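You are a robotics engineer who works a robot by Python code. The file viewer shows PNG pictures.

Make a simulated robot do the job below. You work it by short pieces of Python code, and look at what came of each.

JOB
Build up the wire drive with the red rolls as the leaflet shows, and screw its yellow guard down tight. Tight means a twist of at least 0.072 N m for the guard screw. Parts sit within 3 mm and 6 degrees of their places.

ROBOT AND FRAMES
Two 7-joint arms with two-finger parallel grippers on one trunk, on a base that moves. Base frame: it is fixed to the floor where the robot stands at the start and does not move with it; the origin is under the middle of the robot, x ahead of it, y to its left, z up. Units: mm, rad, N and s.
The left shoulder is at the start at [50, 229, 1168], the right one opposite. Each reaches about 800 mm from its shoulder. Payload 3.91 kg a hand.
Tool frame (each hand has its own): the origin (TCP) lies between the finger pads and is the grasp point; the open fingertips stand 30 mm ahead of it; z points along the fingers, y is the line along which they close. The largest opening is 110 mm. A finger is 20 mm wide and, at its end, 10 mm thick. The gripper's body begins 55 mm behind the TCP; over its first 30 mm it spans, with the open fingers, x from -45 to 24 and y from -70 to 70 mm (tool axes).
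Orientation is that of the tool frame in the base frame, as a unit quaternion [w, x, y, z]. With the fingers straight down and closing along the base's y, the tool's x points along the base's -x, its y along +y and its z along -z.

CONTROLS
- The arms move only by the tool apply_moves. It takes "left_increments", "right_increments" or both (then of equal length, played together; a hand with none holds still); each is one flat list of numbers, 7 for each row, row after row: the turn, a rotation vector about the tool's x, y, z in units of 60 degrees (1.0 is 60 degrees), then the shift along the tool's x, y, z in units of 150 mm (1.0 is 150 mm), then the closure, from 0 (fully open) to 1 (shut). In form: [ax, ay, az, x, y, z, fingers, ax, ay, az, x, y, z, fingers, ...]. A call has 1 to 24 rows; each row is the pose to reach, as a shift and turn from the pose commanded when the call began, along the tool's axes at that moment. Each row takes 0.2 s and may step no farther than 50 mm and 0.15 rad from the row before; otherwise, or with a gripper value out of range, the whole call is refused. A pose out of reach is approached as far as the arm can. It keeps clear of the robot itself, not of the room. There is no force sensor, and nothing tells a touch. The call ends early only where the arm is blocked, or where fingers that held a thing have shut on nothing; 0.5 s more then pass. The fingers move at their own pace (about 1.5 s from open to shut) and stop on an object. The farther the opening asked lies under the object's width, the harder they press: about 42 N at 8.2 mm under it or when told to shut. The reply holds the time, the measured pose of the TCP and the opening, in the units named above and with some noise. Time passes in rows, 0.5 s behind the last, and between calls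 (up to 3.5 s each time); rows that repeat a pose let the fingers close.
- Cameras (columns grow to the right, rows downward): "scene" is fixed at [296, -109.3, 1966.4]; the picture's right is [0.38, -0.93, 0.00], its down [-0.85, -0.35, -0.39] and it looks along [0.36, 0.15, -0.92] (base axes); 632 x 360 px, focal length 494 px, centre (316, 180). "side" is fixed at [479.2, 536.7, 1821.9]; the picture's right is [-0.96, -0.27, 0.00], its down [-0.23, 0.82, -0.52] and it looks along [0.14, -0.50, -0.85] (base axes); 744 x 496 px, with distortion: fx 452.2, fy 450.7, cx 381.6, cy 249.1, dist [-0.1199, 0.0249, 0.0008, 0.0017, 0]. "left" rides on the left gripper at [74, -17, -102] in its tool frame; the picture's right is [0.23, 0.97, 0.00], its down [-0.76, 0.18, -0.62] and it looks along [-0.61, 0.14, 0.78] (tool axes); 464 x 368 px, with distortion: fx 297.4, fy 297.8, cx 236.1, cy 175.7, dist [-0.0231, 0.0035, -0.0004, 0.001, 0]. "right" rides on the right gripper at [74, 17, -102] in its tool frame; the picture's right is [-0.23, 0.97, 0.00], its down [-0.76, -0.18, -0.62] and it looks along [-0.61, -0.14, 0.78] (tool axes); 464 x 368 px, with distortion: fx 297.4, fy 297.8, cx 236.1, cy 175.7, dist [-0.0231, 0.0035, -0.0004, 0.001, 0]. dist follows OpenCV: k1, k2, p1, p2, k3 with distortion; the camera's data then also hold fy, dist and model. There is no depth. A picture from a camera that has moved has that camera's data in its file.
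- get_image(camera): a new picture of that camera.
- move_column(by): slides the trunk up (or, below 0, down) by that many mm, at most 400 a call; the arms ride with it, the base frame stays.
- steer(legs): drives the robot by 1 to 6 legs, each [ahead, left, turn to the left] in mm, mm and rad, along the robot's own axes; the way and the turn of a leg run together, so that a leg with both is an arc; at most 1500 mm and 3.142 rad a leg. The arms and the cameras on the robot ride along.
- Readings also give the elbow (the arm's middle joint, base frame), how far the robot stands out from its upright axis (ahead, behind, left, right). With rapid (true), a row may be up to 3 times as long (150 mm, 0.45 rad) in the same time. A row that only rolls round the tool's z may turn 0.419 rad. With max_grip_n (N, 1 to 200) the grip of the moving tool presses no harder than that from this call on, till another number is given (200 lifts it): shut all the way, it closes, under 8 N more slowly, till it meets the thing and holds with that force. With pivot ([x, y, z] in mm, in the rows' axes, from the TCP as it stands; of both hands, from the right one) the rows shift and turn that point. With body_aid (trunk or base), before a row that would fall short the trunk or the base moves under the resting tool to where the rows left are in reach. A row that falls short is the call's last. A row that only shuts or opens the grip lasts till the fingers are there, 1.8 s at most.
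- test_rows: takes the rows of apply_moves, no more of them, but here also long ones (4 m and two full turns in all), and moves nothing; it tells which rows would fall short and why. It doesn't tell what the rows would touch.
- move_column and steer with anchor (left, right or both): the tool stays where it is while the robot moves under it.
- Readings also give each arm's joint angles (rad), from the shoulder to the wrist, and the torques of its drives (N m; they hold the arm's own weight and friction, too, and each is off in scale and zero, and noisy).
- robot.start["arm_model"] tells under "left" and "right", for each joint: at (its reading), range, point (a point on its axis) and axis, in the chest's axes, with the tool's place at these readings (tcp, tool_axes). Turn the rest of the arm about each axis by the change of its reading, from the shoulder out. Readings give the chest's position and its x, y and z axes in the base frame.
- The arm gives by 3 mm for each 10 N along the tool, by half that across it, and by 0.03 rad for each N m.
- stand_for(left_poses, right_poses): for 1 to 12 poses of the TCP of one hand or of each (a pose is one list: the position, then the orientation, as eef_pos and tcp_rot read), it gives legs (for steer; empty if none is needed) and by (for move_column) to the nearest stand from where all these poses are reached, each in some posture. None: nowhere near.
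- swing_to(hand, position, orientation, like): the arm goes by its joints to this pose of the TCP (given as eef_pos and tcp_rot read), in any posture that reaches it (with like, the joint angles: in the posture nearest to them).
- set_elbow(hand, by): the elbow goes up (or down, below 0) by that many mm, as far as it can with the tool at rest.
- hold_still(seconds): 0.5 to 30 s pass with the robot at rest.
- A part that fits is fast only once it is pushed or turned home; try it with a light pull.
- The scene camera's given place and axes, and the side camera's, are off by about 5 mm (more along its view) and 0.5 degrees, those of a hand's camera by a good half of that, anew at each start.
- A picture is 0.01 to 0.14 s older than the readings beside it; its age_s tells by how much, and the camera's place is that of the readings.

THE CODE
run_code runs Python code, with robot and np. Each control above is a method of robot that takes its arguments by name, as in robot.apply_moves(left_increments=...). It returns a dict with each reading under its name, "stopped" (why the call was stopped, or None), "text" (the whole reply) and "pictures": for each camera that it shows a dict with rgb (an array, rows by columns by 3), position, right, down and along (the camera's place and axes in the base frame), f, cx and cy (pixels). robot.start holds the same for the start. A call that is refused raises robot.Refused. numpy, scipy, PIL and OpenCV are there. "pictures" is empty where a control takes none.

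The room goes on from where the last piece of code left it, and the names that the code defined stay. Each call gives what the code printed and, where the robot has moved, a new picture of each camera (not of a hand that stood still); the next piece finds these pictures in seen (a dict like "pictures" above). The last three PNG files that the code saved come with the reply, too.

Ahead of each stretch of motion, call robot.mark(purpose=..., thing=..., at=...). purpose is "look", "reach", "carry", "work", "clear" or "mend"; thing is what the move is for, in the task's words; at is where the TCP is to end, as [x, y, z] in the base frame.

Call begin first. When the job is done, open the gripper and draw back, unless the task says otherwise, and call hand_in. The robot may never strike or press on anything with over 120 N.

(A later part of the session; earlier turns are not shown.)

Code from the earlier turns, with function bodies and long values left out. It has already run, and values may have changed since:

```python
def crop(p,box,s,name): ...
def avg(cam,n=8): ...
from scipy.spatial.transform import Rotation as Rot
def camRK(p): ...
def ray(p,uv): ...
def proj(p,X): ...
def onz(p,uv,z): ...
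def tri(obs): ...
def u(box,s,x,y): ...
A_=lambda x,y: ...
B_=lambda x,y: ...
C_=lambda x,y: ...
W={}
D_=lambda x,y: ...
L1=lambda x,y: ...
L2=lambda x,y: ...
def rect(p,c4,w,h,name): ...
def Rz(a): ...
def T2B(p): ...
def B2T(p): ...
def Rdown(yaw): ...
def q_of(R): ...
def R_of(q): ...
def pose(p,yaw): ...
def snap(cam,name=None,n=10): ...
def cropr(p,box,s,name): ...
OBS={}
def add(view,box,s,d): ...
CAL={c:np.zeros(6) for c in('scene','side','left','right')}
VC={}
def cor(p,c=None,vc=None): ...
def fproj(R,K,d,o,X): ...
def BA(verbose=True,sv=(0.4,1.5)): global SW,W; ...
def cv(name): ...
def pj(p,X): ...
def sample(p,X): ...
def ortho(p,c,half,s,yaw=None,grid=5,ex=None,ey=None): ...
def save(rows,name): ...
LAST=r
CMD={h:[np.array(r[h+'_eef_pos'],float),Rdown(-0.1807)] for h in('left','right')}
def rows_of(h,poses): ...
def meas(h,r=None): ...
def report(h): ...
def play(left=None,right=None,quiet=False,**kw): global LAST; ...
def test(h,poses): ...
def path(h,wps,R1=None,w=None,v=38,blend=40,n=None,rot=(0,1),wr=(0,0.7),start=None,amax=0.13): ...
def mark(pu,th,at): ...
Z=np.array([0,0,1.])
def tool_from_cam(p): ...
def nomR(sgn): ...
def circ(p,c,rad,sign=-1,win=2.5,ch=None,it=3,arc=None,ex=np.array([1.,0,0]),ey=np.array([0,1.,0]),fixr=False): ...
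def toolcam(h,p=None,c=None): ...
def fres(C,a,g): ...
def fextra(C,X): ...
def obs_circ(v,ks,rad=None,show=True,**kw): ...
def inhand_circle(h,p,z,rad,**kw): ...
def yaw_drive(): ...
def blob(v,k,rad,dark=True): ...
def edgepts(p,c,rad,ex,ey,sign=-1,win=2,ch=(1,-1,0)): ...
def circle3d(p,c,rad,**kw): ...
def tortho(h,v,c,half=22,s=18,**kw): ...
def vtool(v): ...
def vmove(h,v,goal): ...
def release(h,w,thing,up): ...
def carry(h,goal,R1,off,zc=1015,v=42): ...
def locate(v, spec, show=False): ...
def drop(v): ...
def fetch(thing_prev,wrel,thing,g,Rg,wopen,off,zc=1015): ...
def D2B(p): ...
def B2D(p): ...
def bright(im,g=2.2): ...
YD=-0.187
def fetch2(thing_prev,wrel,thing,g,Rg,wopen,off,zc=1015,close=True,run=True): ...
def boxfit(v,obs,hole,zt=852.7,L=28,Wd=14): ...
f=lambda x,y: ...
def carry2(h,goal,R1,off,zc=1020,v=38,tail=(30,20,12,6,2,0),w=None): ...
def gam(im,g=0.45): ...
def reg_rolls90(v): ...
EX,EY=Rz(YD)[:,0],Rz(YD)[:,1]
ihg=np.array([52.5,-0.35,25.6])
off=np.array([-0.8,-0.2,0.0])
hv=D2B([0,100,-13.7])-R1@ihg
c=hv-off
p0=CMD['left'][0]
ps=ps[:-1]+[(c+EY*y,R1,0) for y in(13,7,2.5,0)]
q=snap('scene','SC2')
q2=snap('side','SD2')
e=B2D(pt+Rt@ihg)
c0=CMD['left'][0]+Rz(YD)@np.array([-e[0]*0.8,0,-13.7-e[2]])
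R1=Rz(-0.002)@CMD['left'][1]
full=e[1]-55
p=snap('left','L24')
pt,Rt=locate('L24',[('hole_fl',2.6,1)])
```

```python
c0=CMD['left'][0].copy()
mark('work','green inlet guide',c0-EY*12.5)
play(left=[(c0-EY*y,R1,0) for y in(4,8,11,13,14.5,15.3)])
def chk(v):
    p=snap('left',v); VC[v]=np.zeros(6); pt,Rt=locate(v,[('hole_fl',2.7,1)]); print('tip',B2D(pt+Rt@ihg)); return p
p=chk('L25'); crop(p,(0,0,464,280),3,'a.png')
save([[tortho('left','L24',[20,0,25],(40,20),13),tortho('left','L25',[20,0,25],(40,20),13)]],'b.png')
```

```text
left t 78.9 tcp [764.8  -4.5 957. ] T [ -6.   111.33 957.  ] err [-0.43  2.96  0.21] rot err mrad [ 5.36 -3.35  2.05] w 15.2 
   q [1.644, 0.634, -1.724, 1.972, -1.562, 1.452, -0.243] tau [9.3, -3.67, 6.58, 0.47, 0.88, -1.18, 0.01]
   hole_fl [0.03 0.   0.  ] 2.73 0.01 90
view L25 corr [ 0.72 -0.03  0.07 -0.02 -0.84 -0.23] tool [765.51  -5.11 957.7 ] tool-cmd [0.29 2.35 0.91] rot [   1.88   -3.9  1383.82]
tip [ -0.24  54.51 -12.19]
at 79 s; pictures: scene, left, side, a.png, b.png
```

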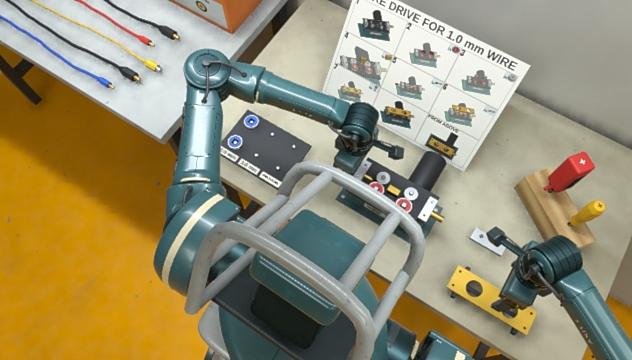

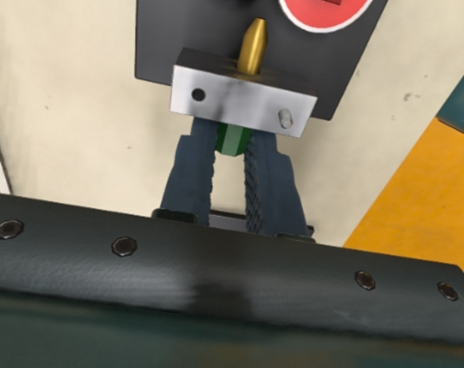

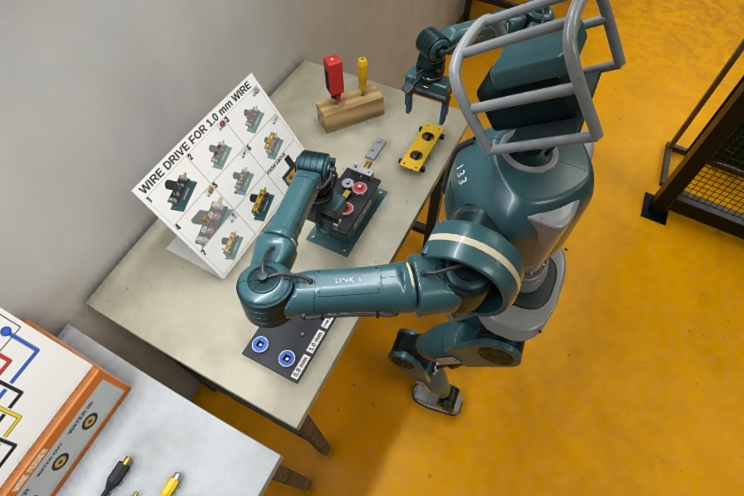

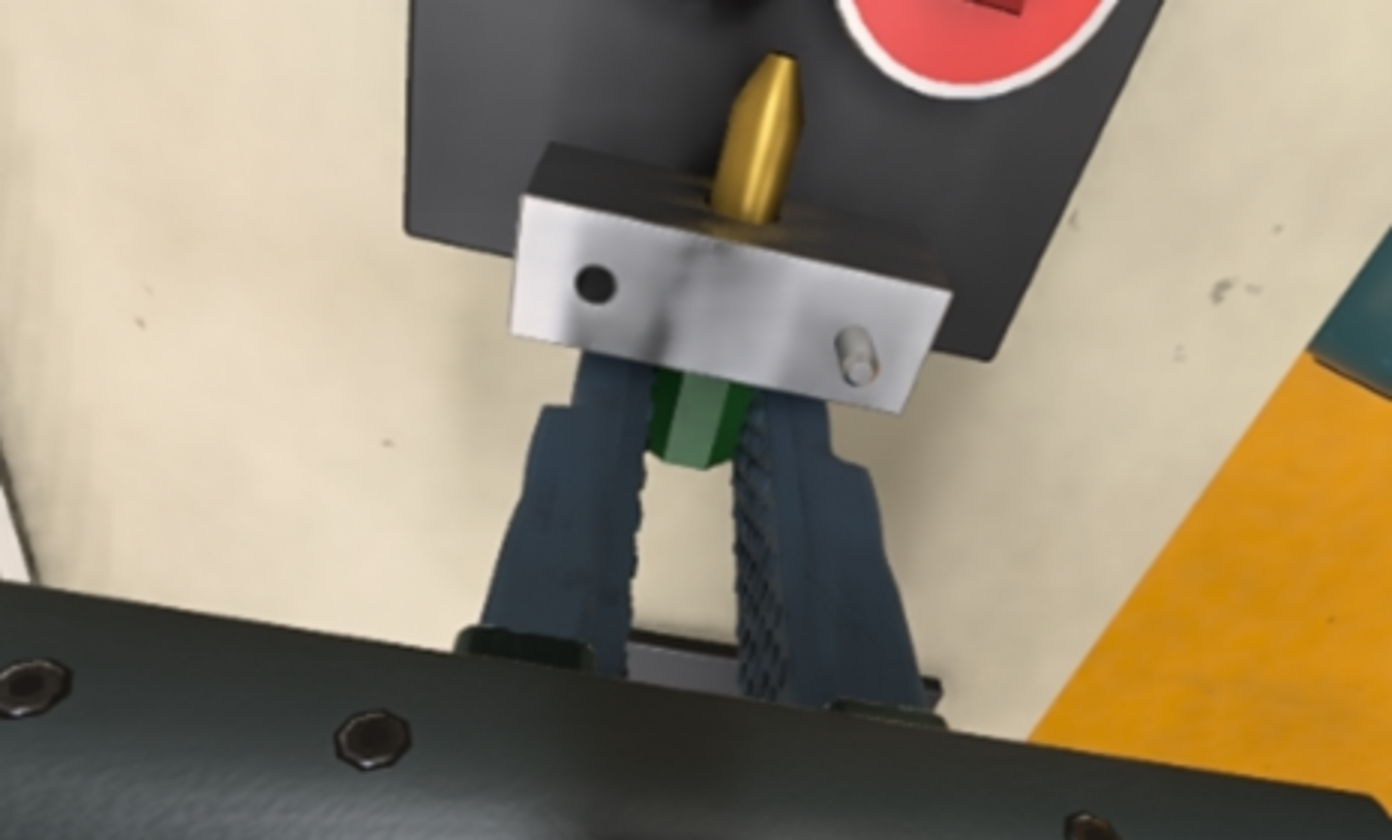

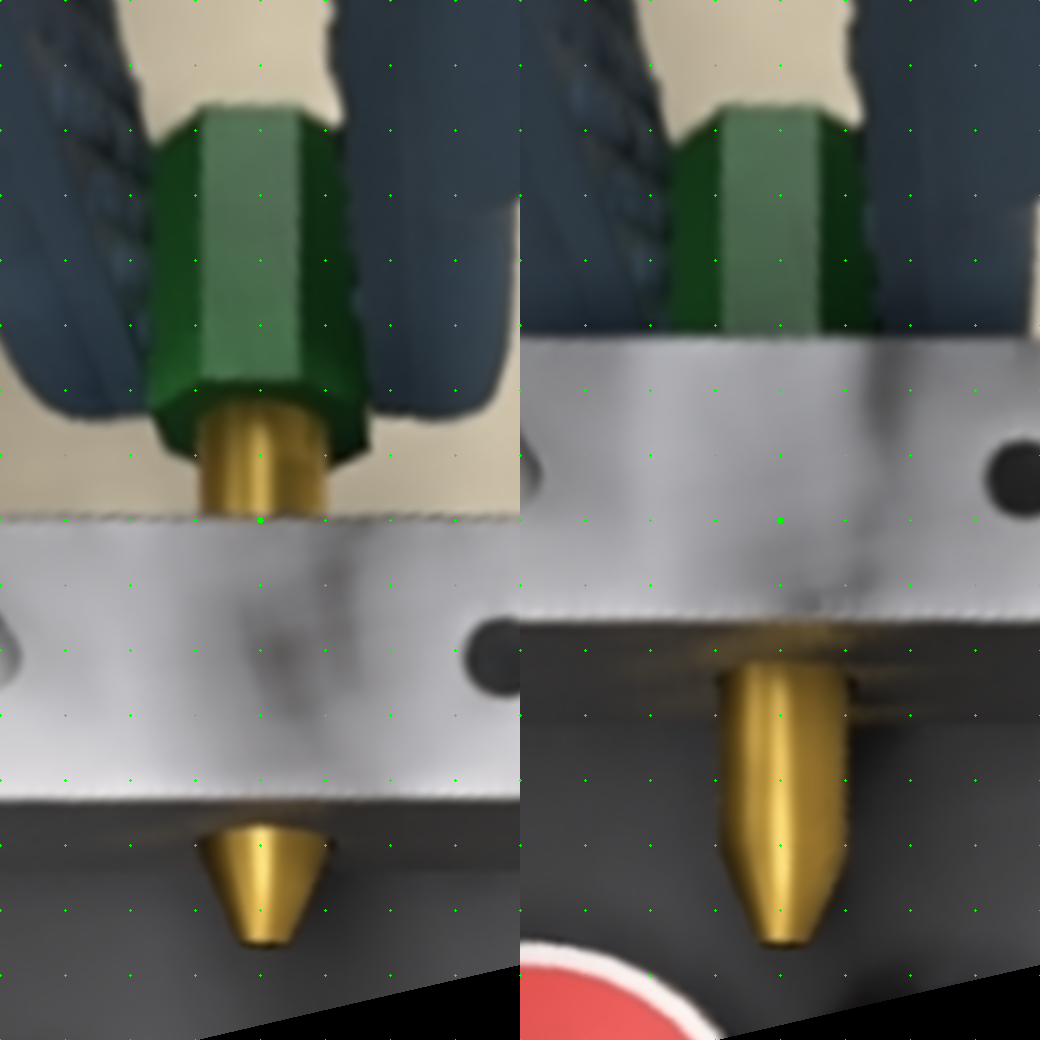

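```python
c1=CMD['left'][0].copy()
mark('work','green inlet guide',c1+EY*3)
play(left=[(c1+EY*y,R1,0) for y in(2,4.0)])
p=chk('L26')
save([[tortho('left','L25',[20,0,25],(40,20),13),tortho('left','L26',[20,0,25],(40,20),13)]],'b.png')
```

```text
left t 79.5 tcp [764.9  -4.3 957. ] T [ -5.94 111.54 957.  ] err [-1.07 -0.77  0.21] rot err mrad [ 1.27 -1.54 -0.77] w 15.2 
   q [1.644, 0.639, -1.724, 1.976, -1.562, 1.447, -0.248] tau [9.17, 0.23, 5.86, 0.39, 0.39, 0.12, -0.08]
   hole_fl [ 0.01 -0.01  0.  ] 2.73 0.01 90
view L26 corr [ 0.39  0.13  0.08  0.2  -0.51 -0.11] tool [765.75  -4.51 956.42] tool-cmd [-0.22 -0.98 -0.37] rot [  -1.2    -1.73 1381.25]
tip [ -0.22  55.06 -13.29]
at 80 s; pictures: scene, side, b.png
```

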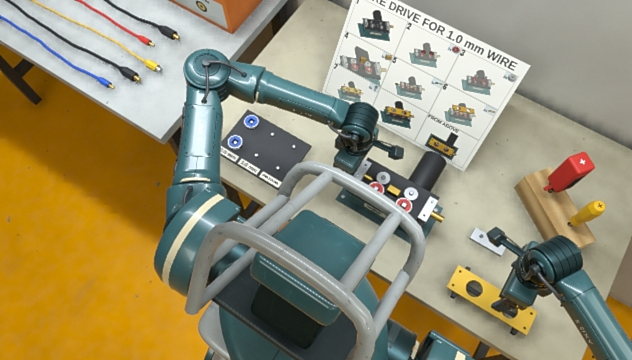

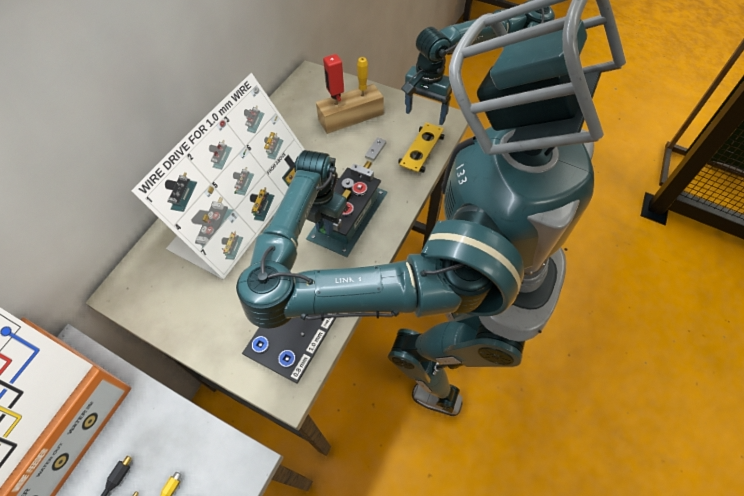

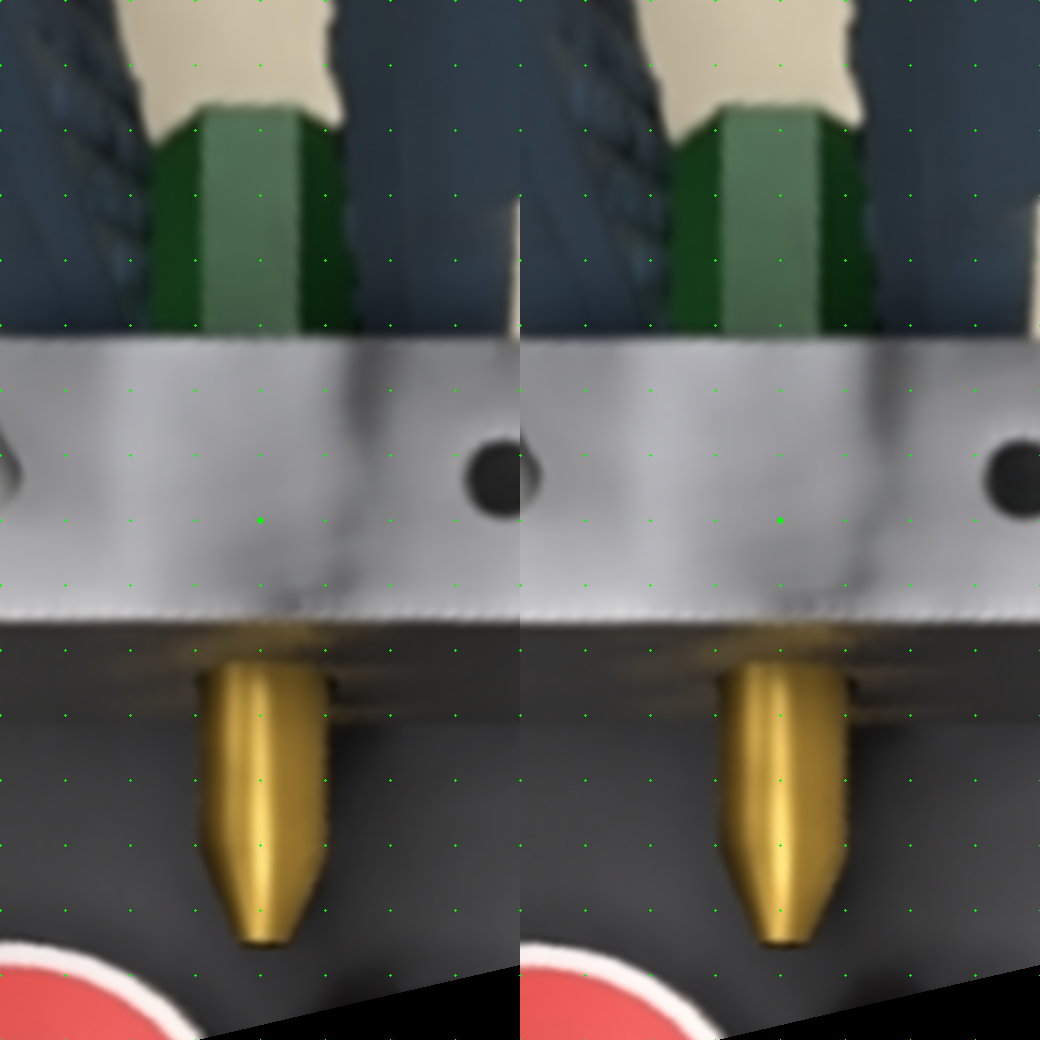

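```python
play(left=[(c1+EY*5.3,R1,0)])
p=chk('L27')
save([[tortho('left','L25',[20,0,25],(40,20),13),tortho('left','L27',[20,0,25],(40,20),13)]],'b.png')
print([np.array(OBS[(v,'hole_fl')]) for v in('L24','L25','L26','L27')])
```

```text
left t 80.0 tcp [765.4  -0.8 955.8] T [ -6.1  115.07 955.8 ] err [-0.81  1.46 -0.99] rot err mrad [-0.27 -2.82 -0.77] w 15.2 
   q [1.642, 0.648, -1.724, 1.977, -1.564, 1.447, -0.253] tau [9.54, 0.44, 5.63, 0.19, 0.29, 0.08, -0.01]
   hole_fl [0.03 0.01 0.  ] 2.77 0.05 90
view L27 corr [ 0.81 -0.08  0.06 -0.08 -0.91 -0.27] tool [766.14  -2.39 957.18] tool-cmd [-0.07 -0.13  0.39] rot [  -2.08    0.15 1381.51]
tip [ -0.24  57.17 -12.44]
[array([203.12,  63.96]), array([198.01,  94.48]), array([198.14,  94.45]), array([199.07,  88.62])]
at 80 s; pictures: scene, side, b.png
```

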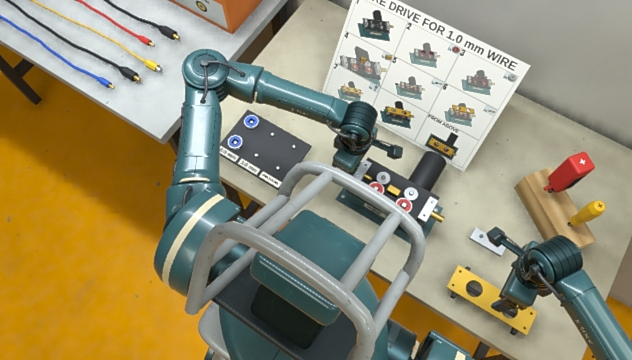

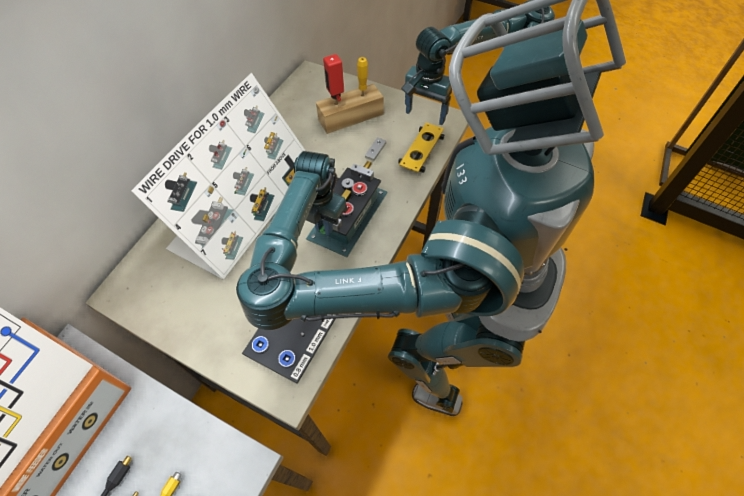

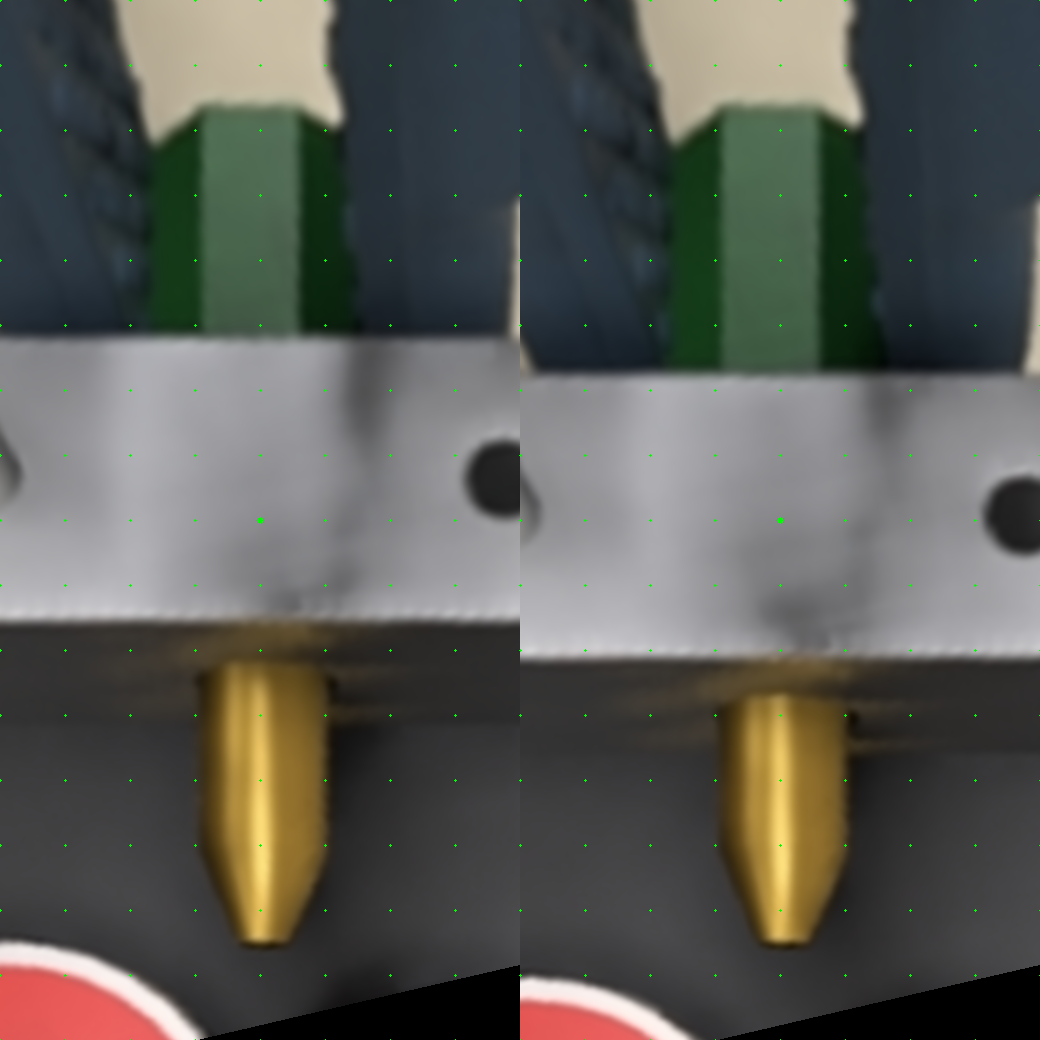

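```python
mark('work','green inlet guide',c1+EY*2.5)
play(left=[(c1+EY*y,R1,0) for y in(3,0.5,-2,-4)])
p=chk('L28')
print([np.array(OBS[(v,'hole_fl')]) for v in('L25','L26','L27','L28')])
save([[tortho('left','L25',[20,0,25],(40,20),13),tortho('left','L28',[20,0,25],(40,20),13)]],'b.png')
```

```text
left t 81.0 tcp [766.1  -3.8 956.9] T [ -4.85 112.25 956.9 ] err [1.62 7.6  0.11] rot err mrad [11.26 -1.07  2.05] w 15.2 
   q [1.644, 0.627, -1.723, 1.967, -1.562, 1.459, -0.241] tau [9.23, -6.1, 7.79, 0.38, 0.86, -2.62, -0.04]
   hole_fl [ 0.01 -0.04  0.  ] 2.74 0.0 90
view L28 corr [ 0.41  1.42  0.31  1.39 -0.56  0.01] tool [765.69  -4.84 956.7 ] tool-cmd [ 1.21  6.55 -0.09] rot [  10.06   -8.9  1384.38]
tip [ -0.16  55.03 -13.62]
[array([198.01,  94.48]), array([198.14,  94.45]), array([199.07,  88.62]), array([198.14,  94.75])]
at 81 s; pictures: scene, side, b.png
```

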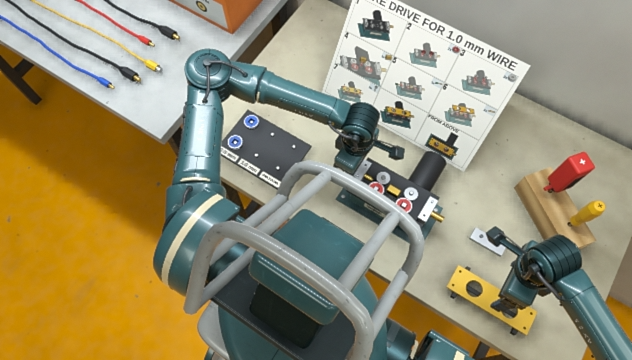

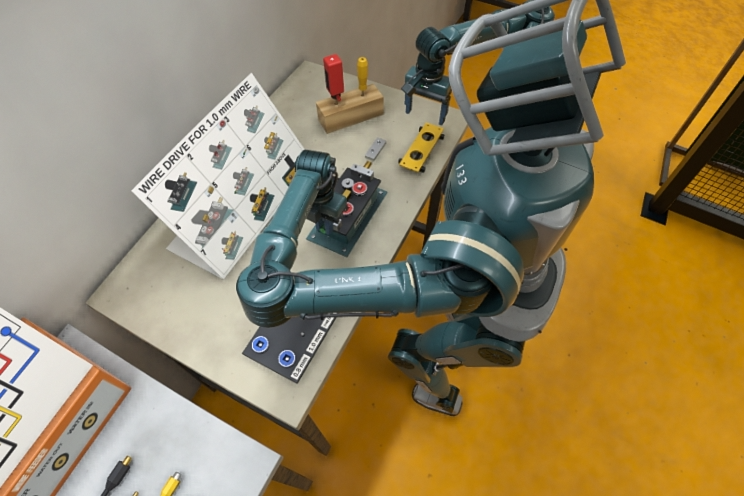

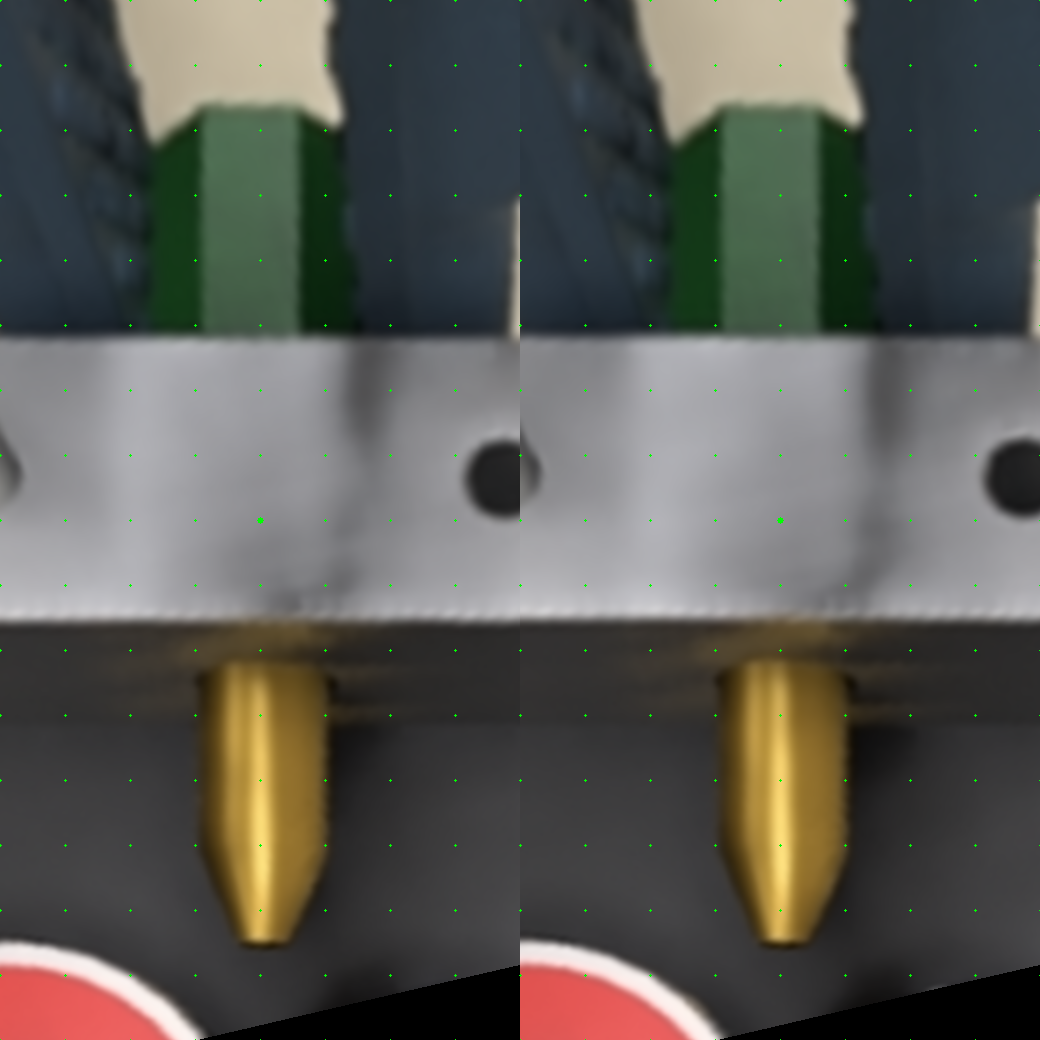

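```python
c2=c1+EY*2.4
Rp=Rot.from_rotvec(-EX*np.radians(84)).as_matrix()@R1; print(Rz(-YD)@Rp)
park=D2B([0,178,38])
psl=path('left',[park],Rp,w=70,start=(c2,R1,36),rot=(0.12,1),wr=(0.3,1),amax=0.145); print(len(psl)); test('left',psl)
tcL=toolcam('left')
for X in([18,85,3],[18,85,35],[-18,-85,3],[-18,-85,35]): print(pj(tcL,Rp.T@(D2B(X)-park)))
print(robot.test_rows(left_increments=rows_of('left',psl)))
```

```text
[[-0.   -1.    0.  ]
 [-0.1   0.   -0.99]
 [ 0.99 -0.   -0.1 ]]
16
every row is in reach
[[200.2  108.61]]
[[207.33  66.49]]
[[247.4   35.58]]
[[254.86   5.56]]
{'stopped': None, 'text': 'every row is in reach', 'every row is in reach': '', 'pictures': {}}
at 81 s; pictures: scene, side
```

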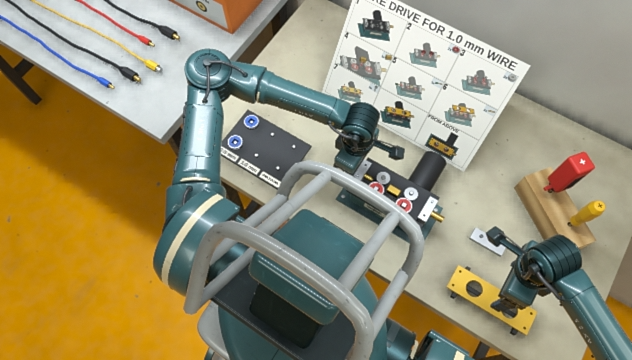

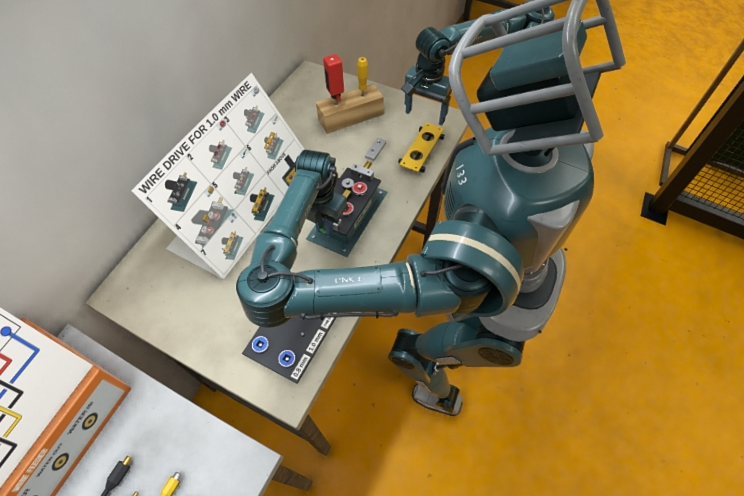

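```python
mark('clear','green inlet guide',park)
play(left=[(c1-EY*0.5,R1,0),(c2,R1,0),(c2,R1,36)]+psl)
print(LAST['left_elbow'])
p=snap('left','L30'); VC['L30']=np.zeros(6); crop(p,(100,0,380,200),5,'a.png')
for k in ['g_nl','g_fl','g_nr','g_fr','win_l','win_r','scr_l','scr_r']: print(k,W[k],B2D(W[k]),SW[k])
GC=np.mean([W[k] for k in ['g_nl','g_fl','g_nr','g_fr']],0)
save([[ortho(cv(v),GC,(45,105),6.5,yaw=YD,grid=10)] for v in('R0','R1')],'b.png')
```

```text
left t 85.5 tcp [779.5  66.1 981.5] T [ -4.68 183.43 981.5 ] err [ 0.17  1.48 -0.59] rot err mrad [-3.51 -4.8  -2.66] w 70.9 
   q [0.883, 1.208, -1.26, 1.772, -0.248, 1.002, -1.845] tau [7.37, 6.43, 5.71, 1.65, 1.07, 0.22, 0.03]
[591.8, 433.5, 1091.7]
g_nl [ 609.9  -302.89  871.96] [ -98.15 -214.61  -72.13] [0.54 0.75 2.01]
g_fl [ 645.24 -309.3   872.45] [ -62.24 -214.33  -71.64] [0.63 0.81 2.11]
g_nr [ 578.35 -469.51  872.11] [ -98.18 -384.19  -71.97] [0.6  1.11 1.64]
g_fr [ 613.63 -476.21  871.89] [ -62.27 -384.21  -72.19] [0.6  1.26 1.84]
win_l [ 619.44 -348.88  870.89] [ -80.23 -258.02  -73.19] [0.49 0.61 1.57]
win_r [ 603.83 -431.03  871.3 ] [ -80.29 -341.64  -72.79] [0.55 1.01 1.77]
scr_l [ 743.86 -333.34  868.93] [  39.13 -219.62  -75.15] [1.01 0.97 2.3 ]
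scr_r [ 736.78 -372.87  867.68] [  39.53 -259.78  -76.4 ] [1.01 1.14 2.37]
at 86 s; pictures: scene, left, side, a.png, b.png
```

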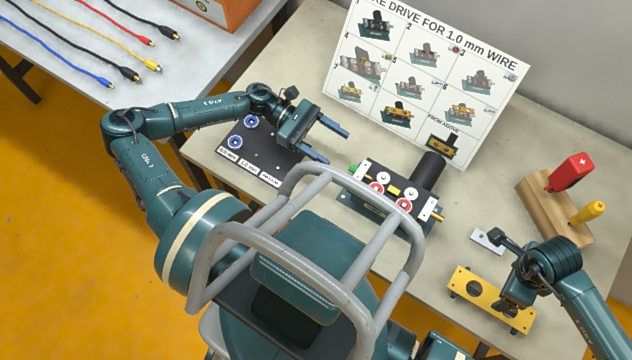

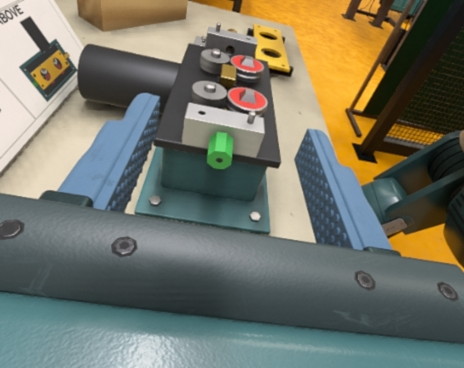

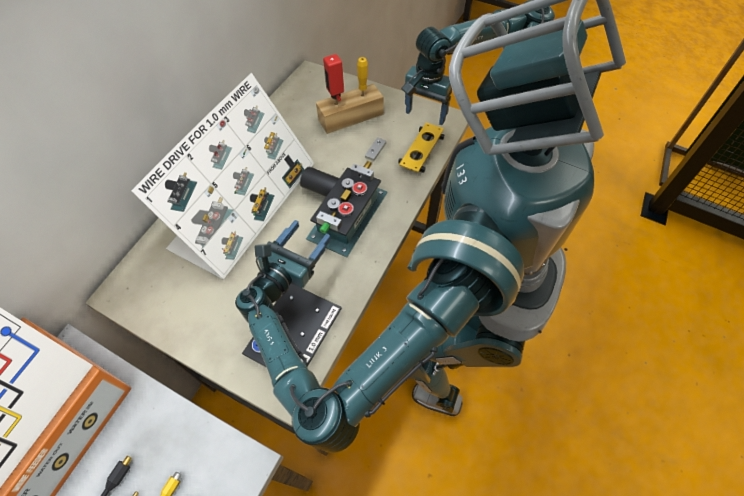

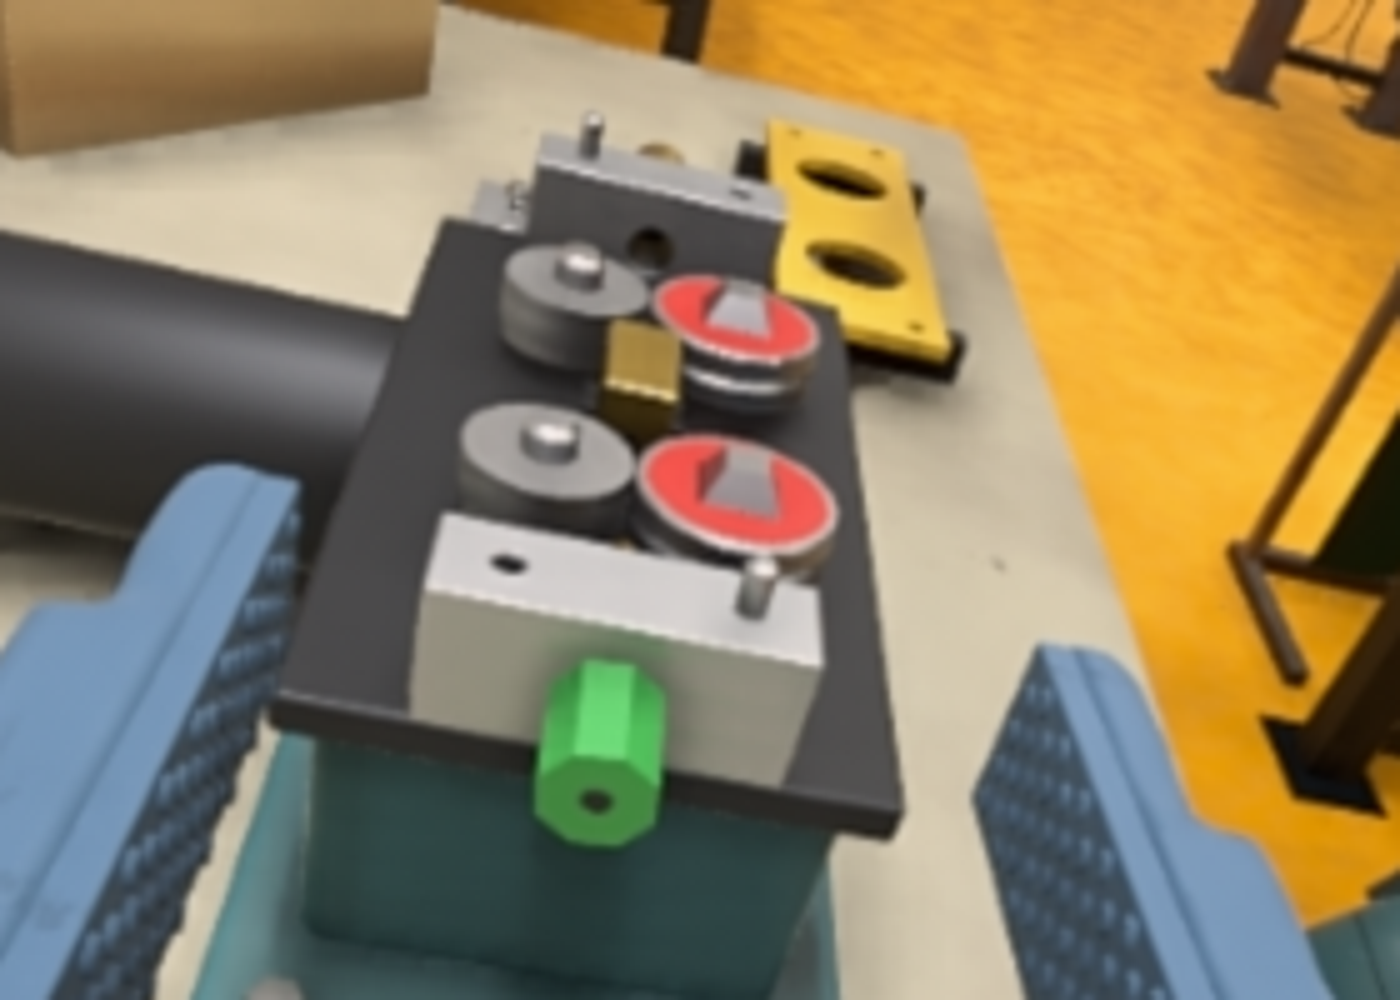

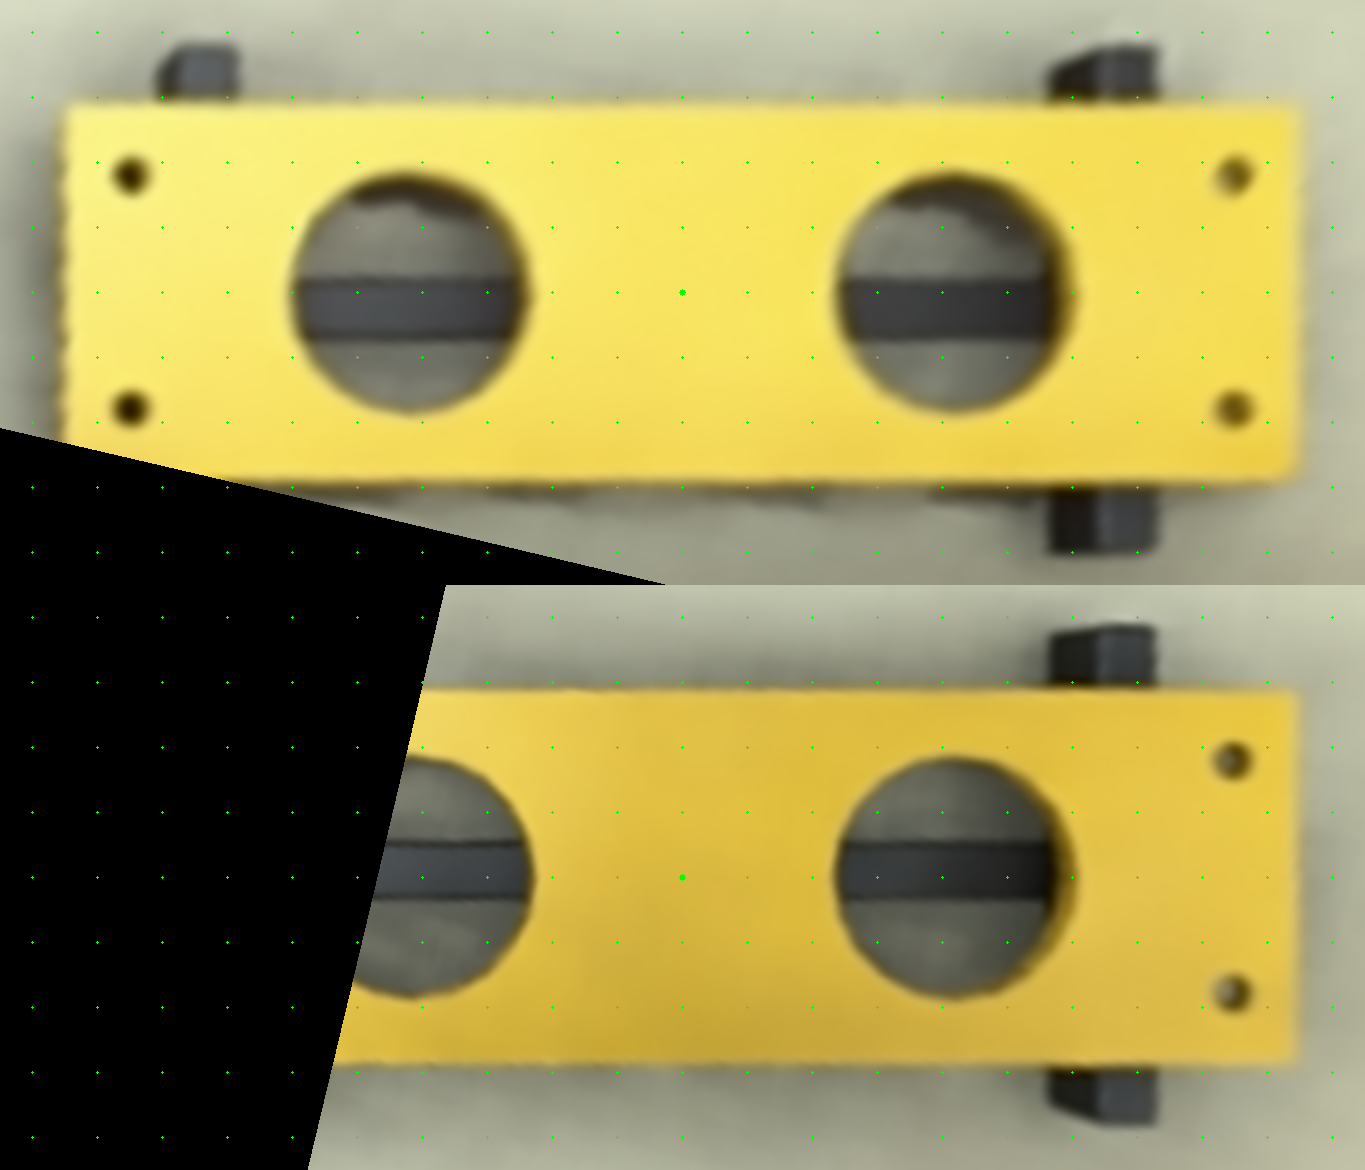

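```python
add('L30',(100,0),5,dict(hole_fl=(509,563),hole_nr=(741,191),dow_l=(763,563),dow_r=(594,115),blkL_no=(823,666),blkL_ni=(820,589),blkL_fo=(424,590),blkL_fi=(446,515),g_nl=(917,327),g_nr=(878,153),g_fr=(795,133),win_l=(857,265),win_r=(843,178),top_nl=(901,812),top_fl=(272,692)))
for v in('L24','L25','L26','L27','L28'): drop(v)
BA(False,sv=(0.6,2)); DC=(W['hole_nr']+W['hole_fl'])/2; print(DC,VC['L30'],CAL,yaw_drive())
print([(k,(pj(cv('L30'),W[k])[0]-OBS[(v,k)])) for v,k in OBS if v=='L30'])
for k in ['g_nl','g_fl','g_nr','g_fr','win_l','win_r','scr_l','scr_r','dow_l','dow_r','hole_fl']: print(k,W[k],B2D(W[k]),SW[k])
GC=np.mean([W[k] for k in ['g_nl','g_fl','g_nr','g_fr']],0)
offR=vtool('R1')[0]-CMD['right'][0]; print(offR)
g=GC+Z*21; Rr=Rdown(YD-np.pi/2+0.001); c=g-offR*np.array([1,1,0.6])
mark('reach','yellow guard',g)
ps=path('right',[c+Z*50,c+Z*22],Rr,v=25,blend=25)[:-1]+[(c+Z*z,Rr,85) for z in(19,11,5,1,0)]
play(right=ps+[(c,Rr,0)],max_grip_n=30)
p=snap('right','R2'); VC['R2']=np.zeros(6); print(vtool('R2')[0]-GC); crop(p,(0,0,464,280),3,'a.png')
```

```text
[ 746.18 -110.14  944.06] [-0.34 -0.6  -0.03 -0.03 -0.19  0.42] {'scene': array([ 1.68, -0.84, -3.35, -1.81,  4.6 , -2.93]), 'side': array([ 0.56, -1.26,  3.48,  4.09, -5.3 ,  1.98]), 'left': array([ 2.13,  0.06,  2.36, -1.37, -1.63, -0.78]), 'right': array([ 1.21,  0.66,  3.  ,  4.96, -2.25,  0.22])} [-186.41 -188.75 -176.94 -185.06 -188.08 -185.45]
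[('hole_fl', array([-0.11, -0.09])), ('hole_nr', array([0.  , 0.21])), ('dow_l', array([0.39, 0.29])), ('dow_r', array([0.14, 0.27])), ('blkL_no', array([-0.26, -0.11])), ('blkL_ni', array([-0.65, -0.26])), ('blkL_fo', array([-0.05, -0.19])), ('blkL_fi', array([-0.35, -0.18])), ('g_nl', array([-0.02, -0.03])), ('g_nr', array([ 0.09, -0.08])), ('g_fr', array([-0.02, -0.1 ])), ('win_l', array([-0.1 , -0.03])), ('win_r', array([0.09, 0.14])), ('top_nl', array([ 0.75, -0.04])), ('top_fl', array([0.16, 0.17]))]
g_nl [ 610.01 -303.03  871.34] [ -97.94 -214.85  -72.71] [0.45 0.58 0.94]
g_fl [ 645.34 -309.37  872.09] [ -62.03 -214.51  -71.97] [0.62 0.8  2.07]
g_nr [ 578.48 -470.09  871.06] [ -97.86 -384.85  -72.99] [0.56 0.92 1.15]
g_fr [ 613.82 -476.83  870.77] [ -61.87 -384.9   -73.29] [0.55 0.97 1.18]
win_l [ 619.54 -348.91  870.63] [ -80.04 -258.16  -73.43] [0.44 0.53 0.94]
win_r [ 604.03 -431.01  871.32] [ -80.01 -341.71  -72.74] [0.51 0.79 1.11]
scr_l [ 744.04 -333.4   868.56] [  39.41 -219.77  -75.5 ] [0.99 0.96 2.26]
scr_r [ 736.99 -372.99  867.25] [  39.84 -259.97  -76.81] [0.99 1.13 2.32]
dow_l [744.15 -23.48 952.19] [-18.11  84.77   8.14] [0.29 0.26 0.41]
dow_r [ 747.96 -196.92  952.58] [ 17.88 -84.94   8.52] [0.38 0.35 0.59]
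hole_fl [779.56 -30.08 944.  ] [17.92 84.87 -0.06] [0.27 0.25 0.39]
[-0.55 -1.86 -2.14]
right t 89.2 tcp [ 612.2 -388.5  891.9] T [ -84.55 -294.35  891.9 ] err [-0.27 -0.53 -1.7 ] rot err mrad [-1.01  4.36 -3.77] w 57.4 
   q [1.52, 1.318, -1.852, 2.281, -1.798, 1.335, -0.571] tau [6.99, 1.11, 4.97, 0.75, -0.05, -0.1, -0.07]
[ 0.1   0.34 20.31]
at 89 s; pictures: scene, right, side, a.png
```

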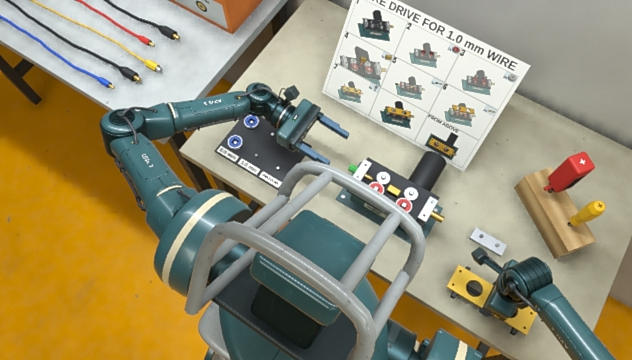

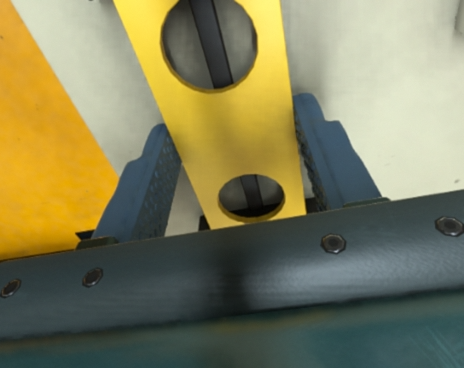

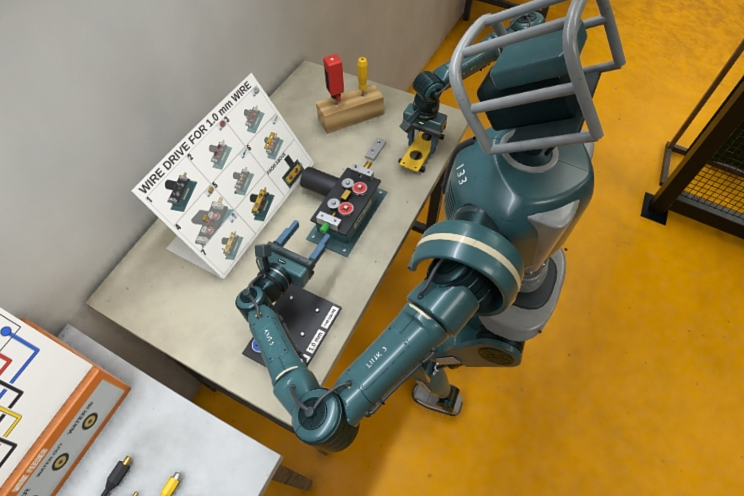

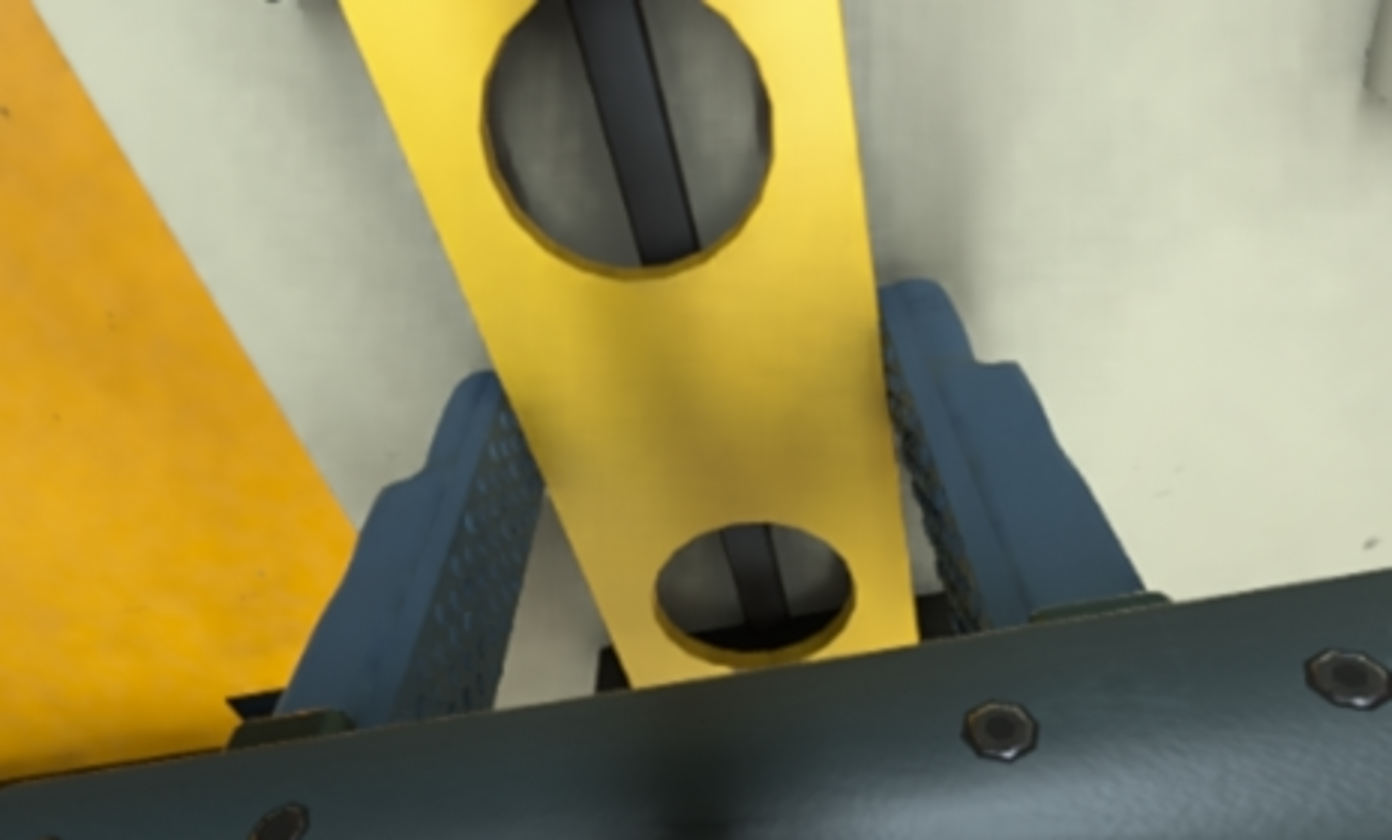

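```python
ihG=np.array([0,0,20.3]); Rr=Rdown(YD-np.pi/2+0.003)
hv=D2B([0,0,17.5])-Rr@ihG; c=hv-np.array([-0.3,-0.5,-1.8]); p0=CMD['right'][0]
ps=path('right',[np.r_[p0[:2],1020],np.r_[c[:2],1022],c+Z*14],Rr,v=32,blend=50)[:-1]+[(c+Z*z,Rr,0) for z in(12,6,2,0)]
print(len(ps)); test('right',ps)
mark('carry','yellow guard',hv)
play(right=ps)
p=snap('right','R3'); VC['R3']=np.zeros(6); print(B2D(vtool('R3')[0])); crop(p,(0,0,464,280),3,'a.png')
p=snap('left','L31'); VC['L31']=np.zeros(6); crop(p,(140,0,320,180),6.5,'b.png')
save([[tortho('right',v,[0,0,20.3],(65,35),9) for v in('R2','R3')]],'c.png')
```

```text
21
every row is in reach
right t 93.7 tcp [ 746.  -111.6  982.2] T [ -4.56   2.6  982.2 ] err [-0.48 -1.96 -1.46] rot err mrad [-1.02  4.35 -5.77] w 57.1 
   q [1.705, 0.26, -1.703, 1.742, -1.456, 1.456, -0.096] tau [13.24, 1.47, 6.81, -0.72, -0.11, -0.19, 0.01]
[ 0.78 -1.24 38.01]
at 94 s; pictures: scene, right, side, a.png, b.png, c.png
```

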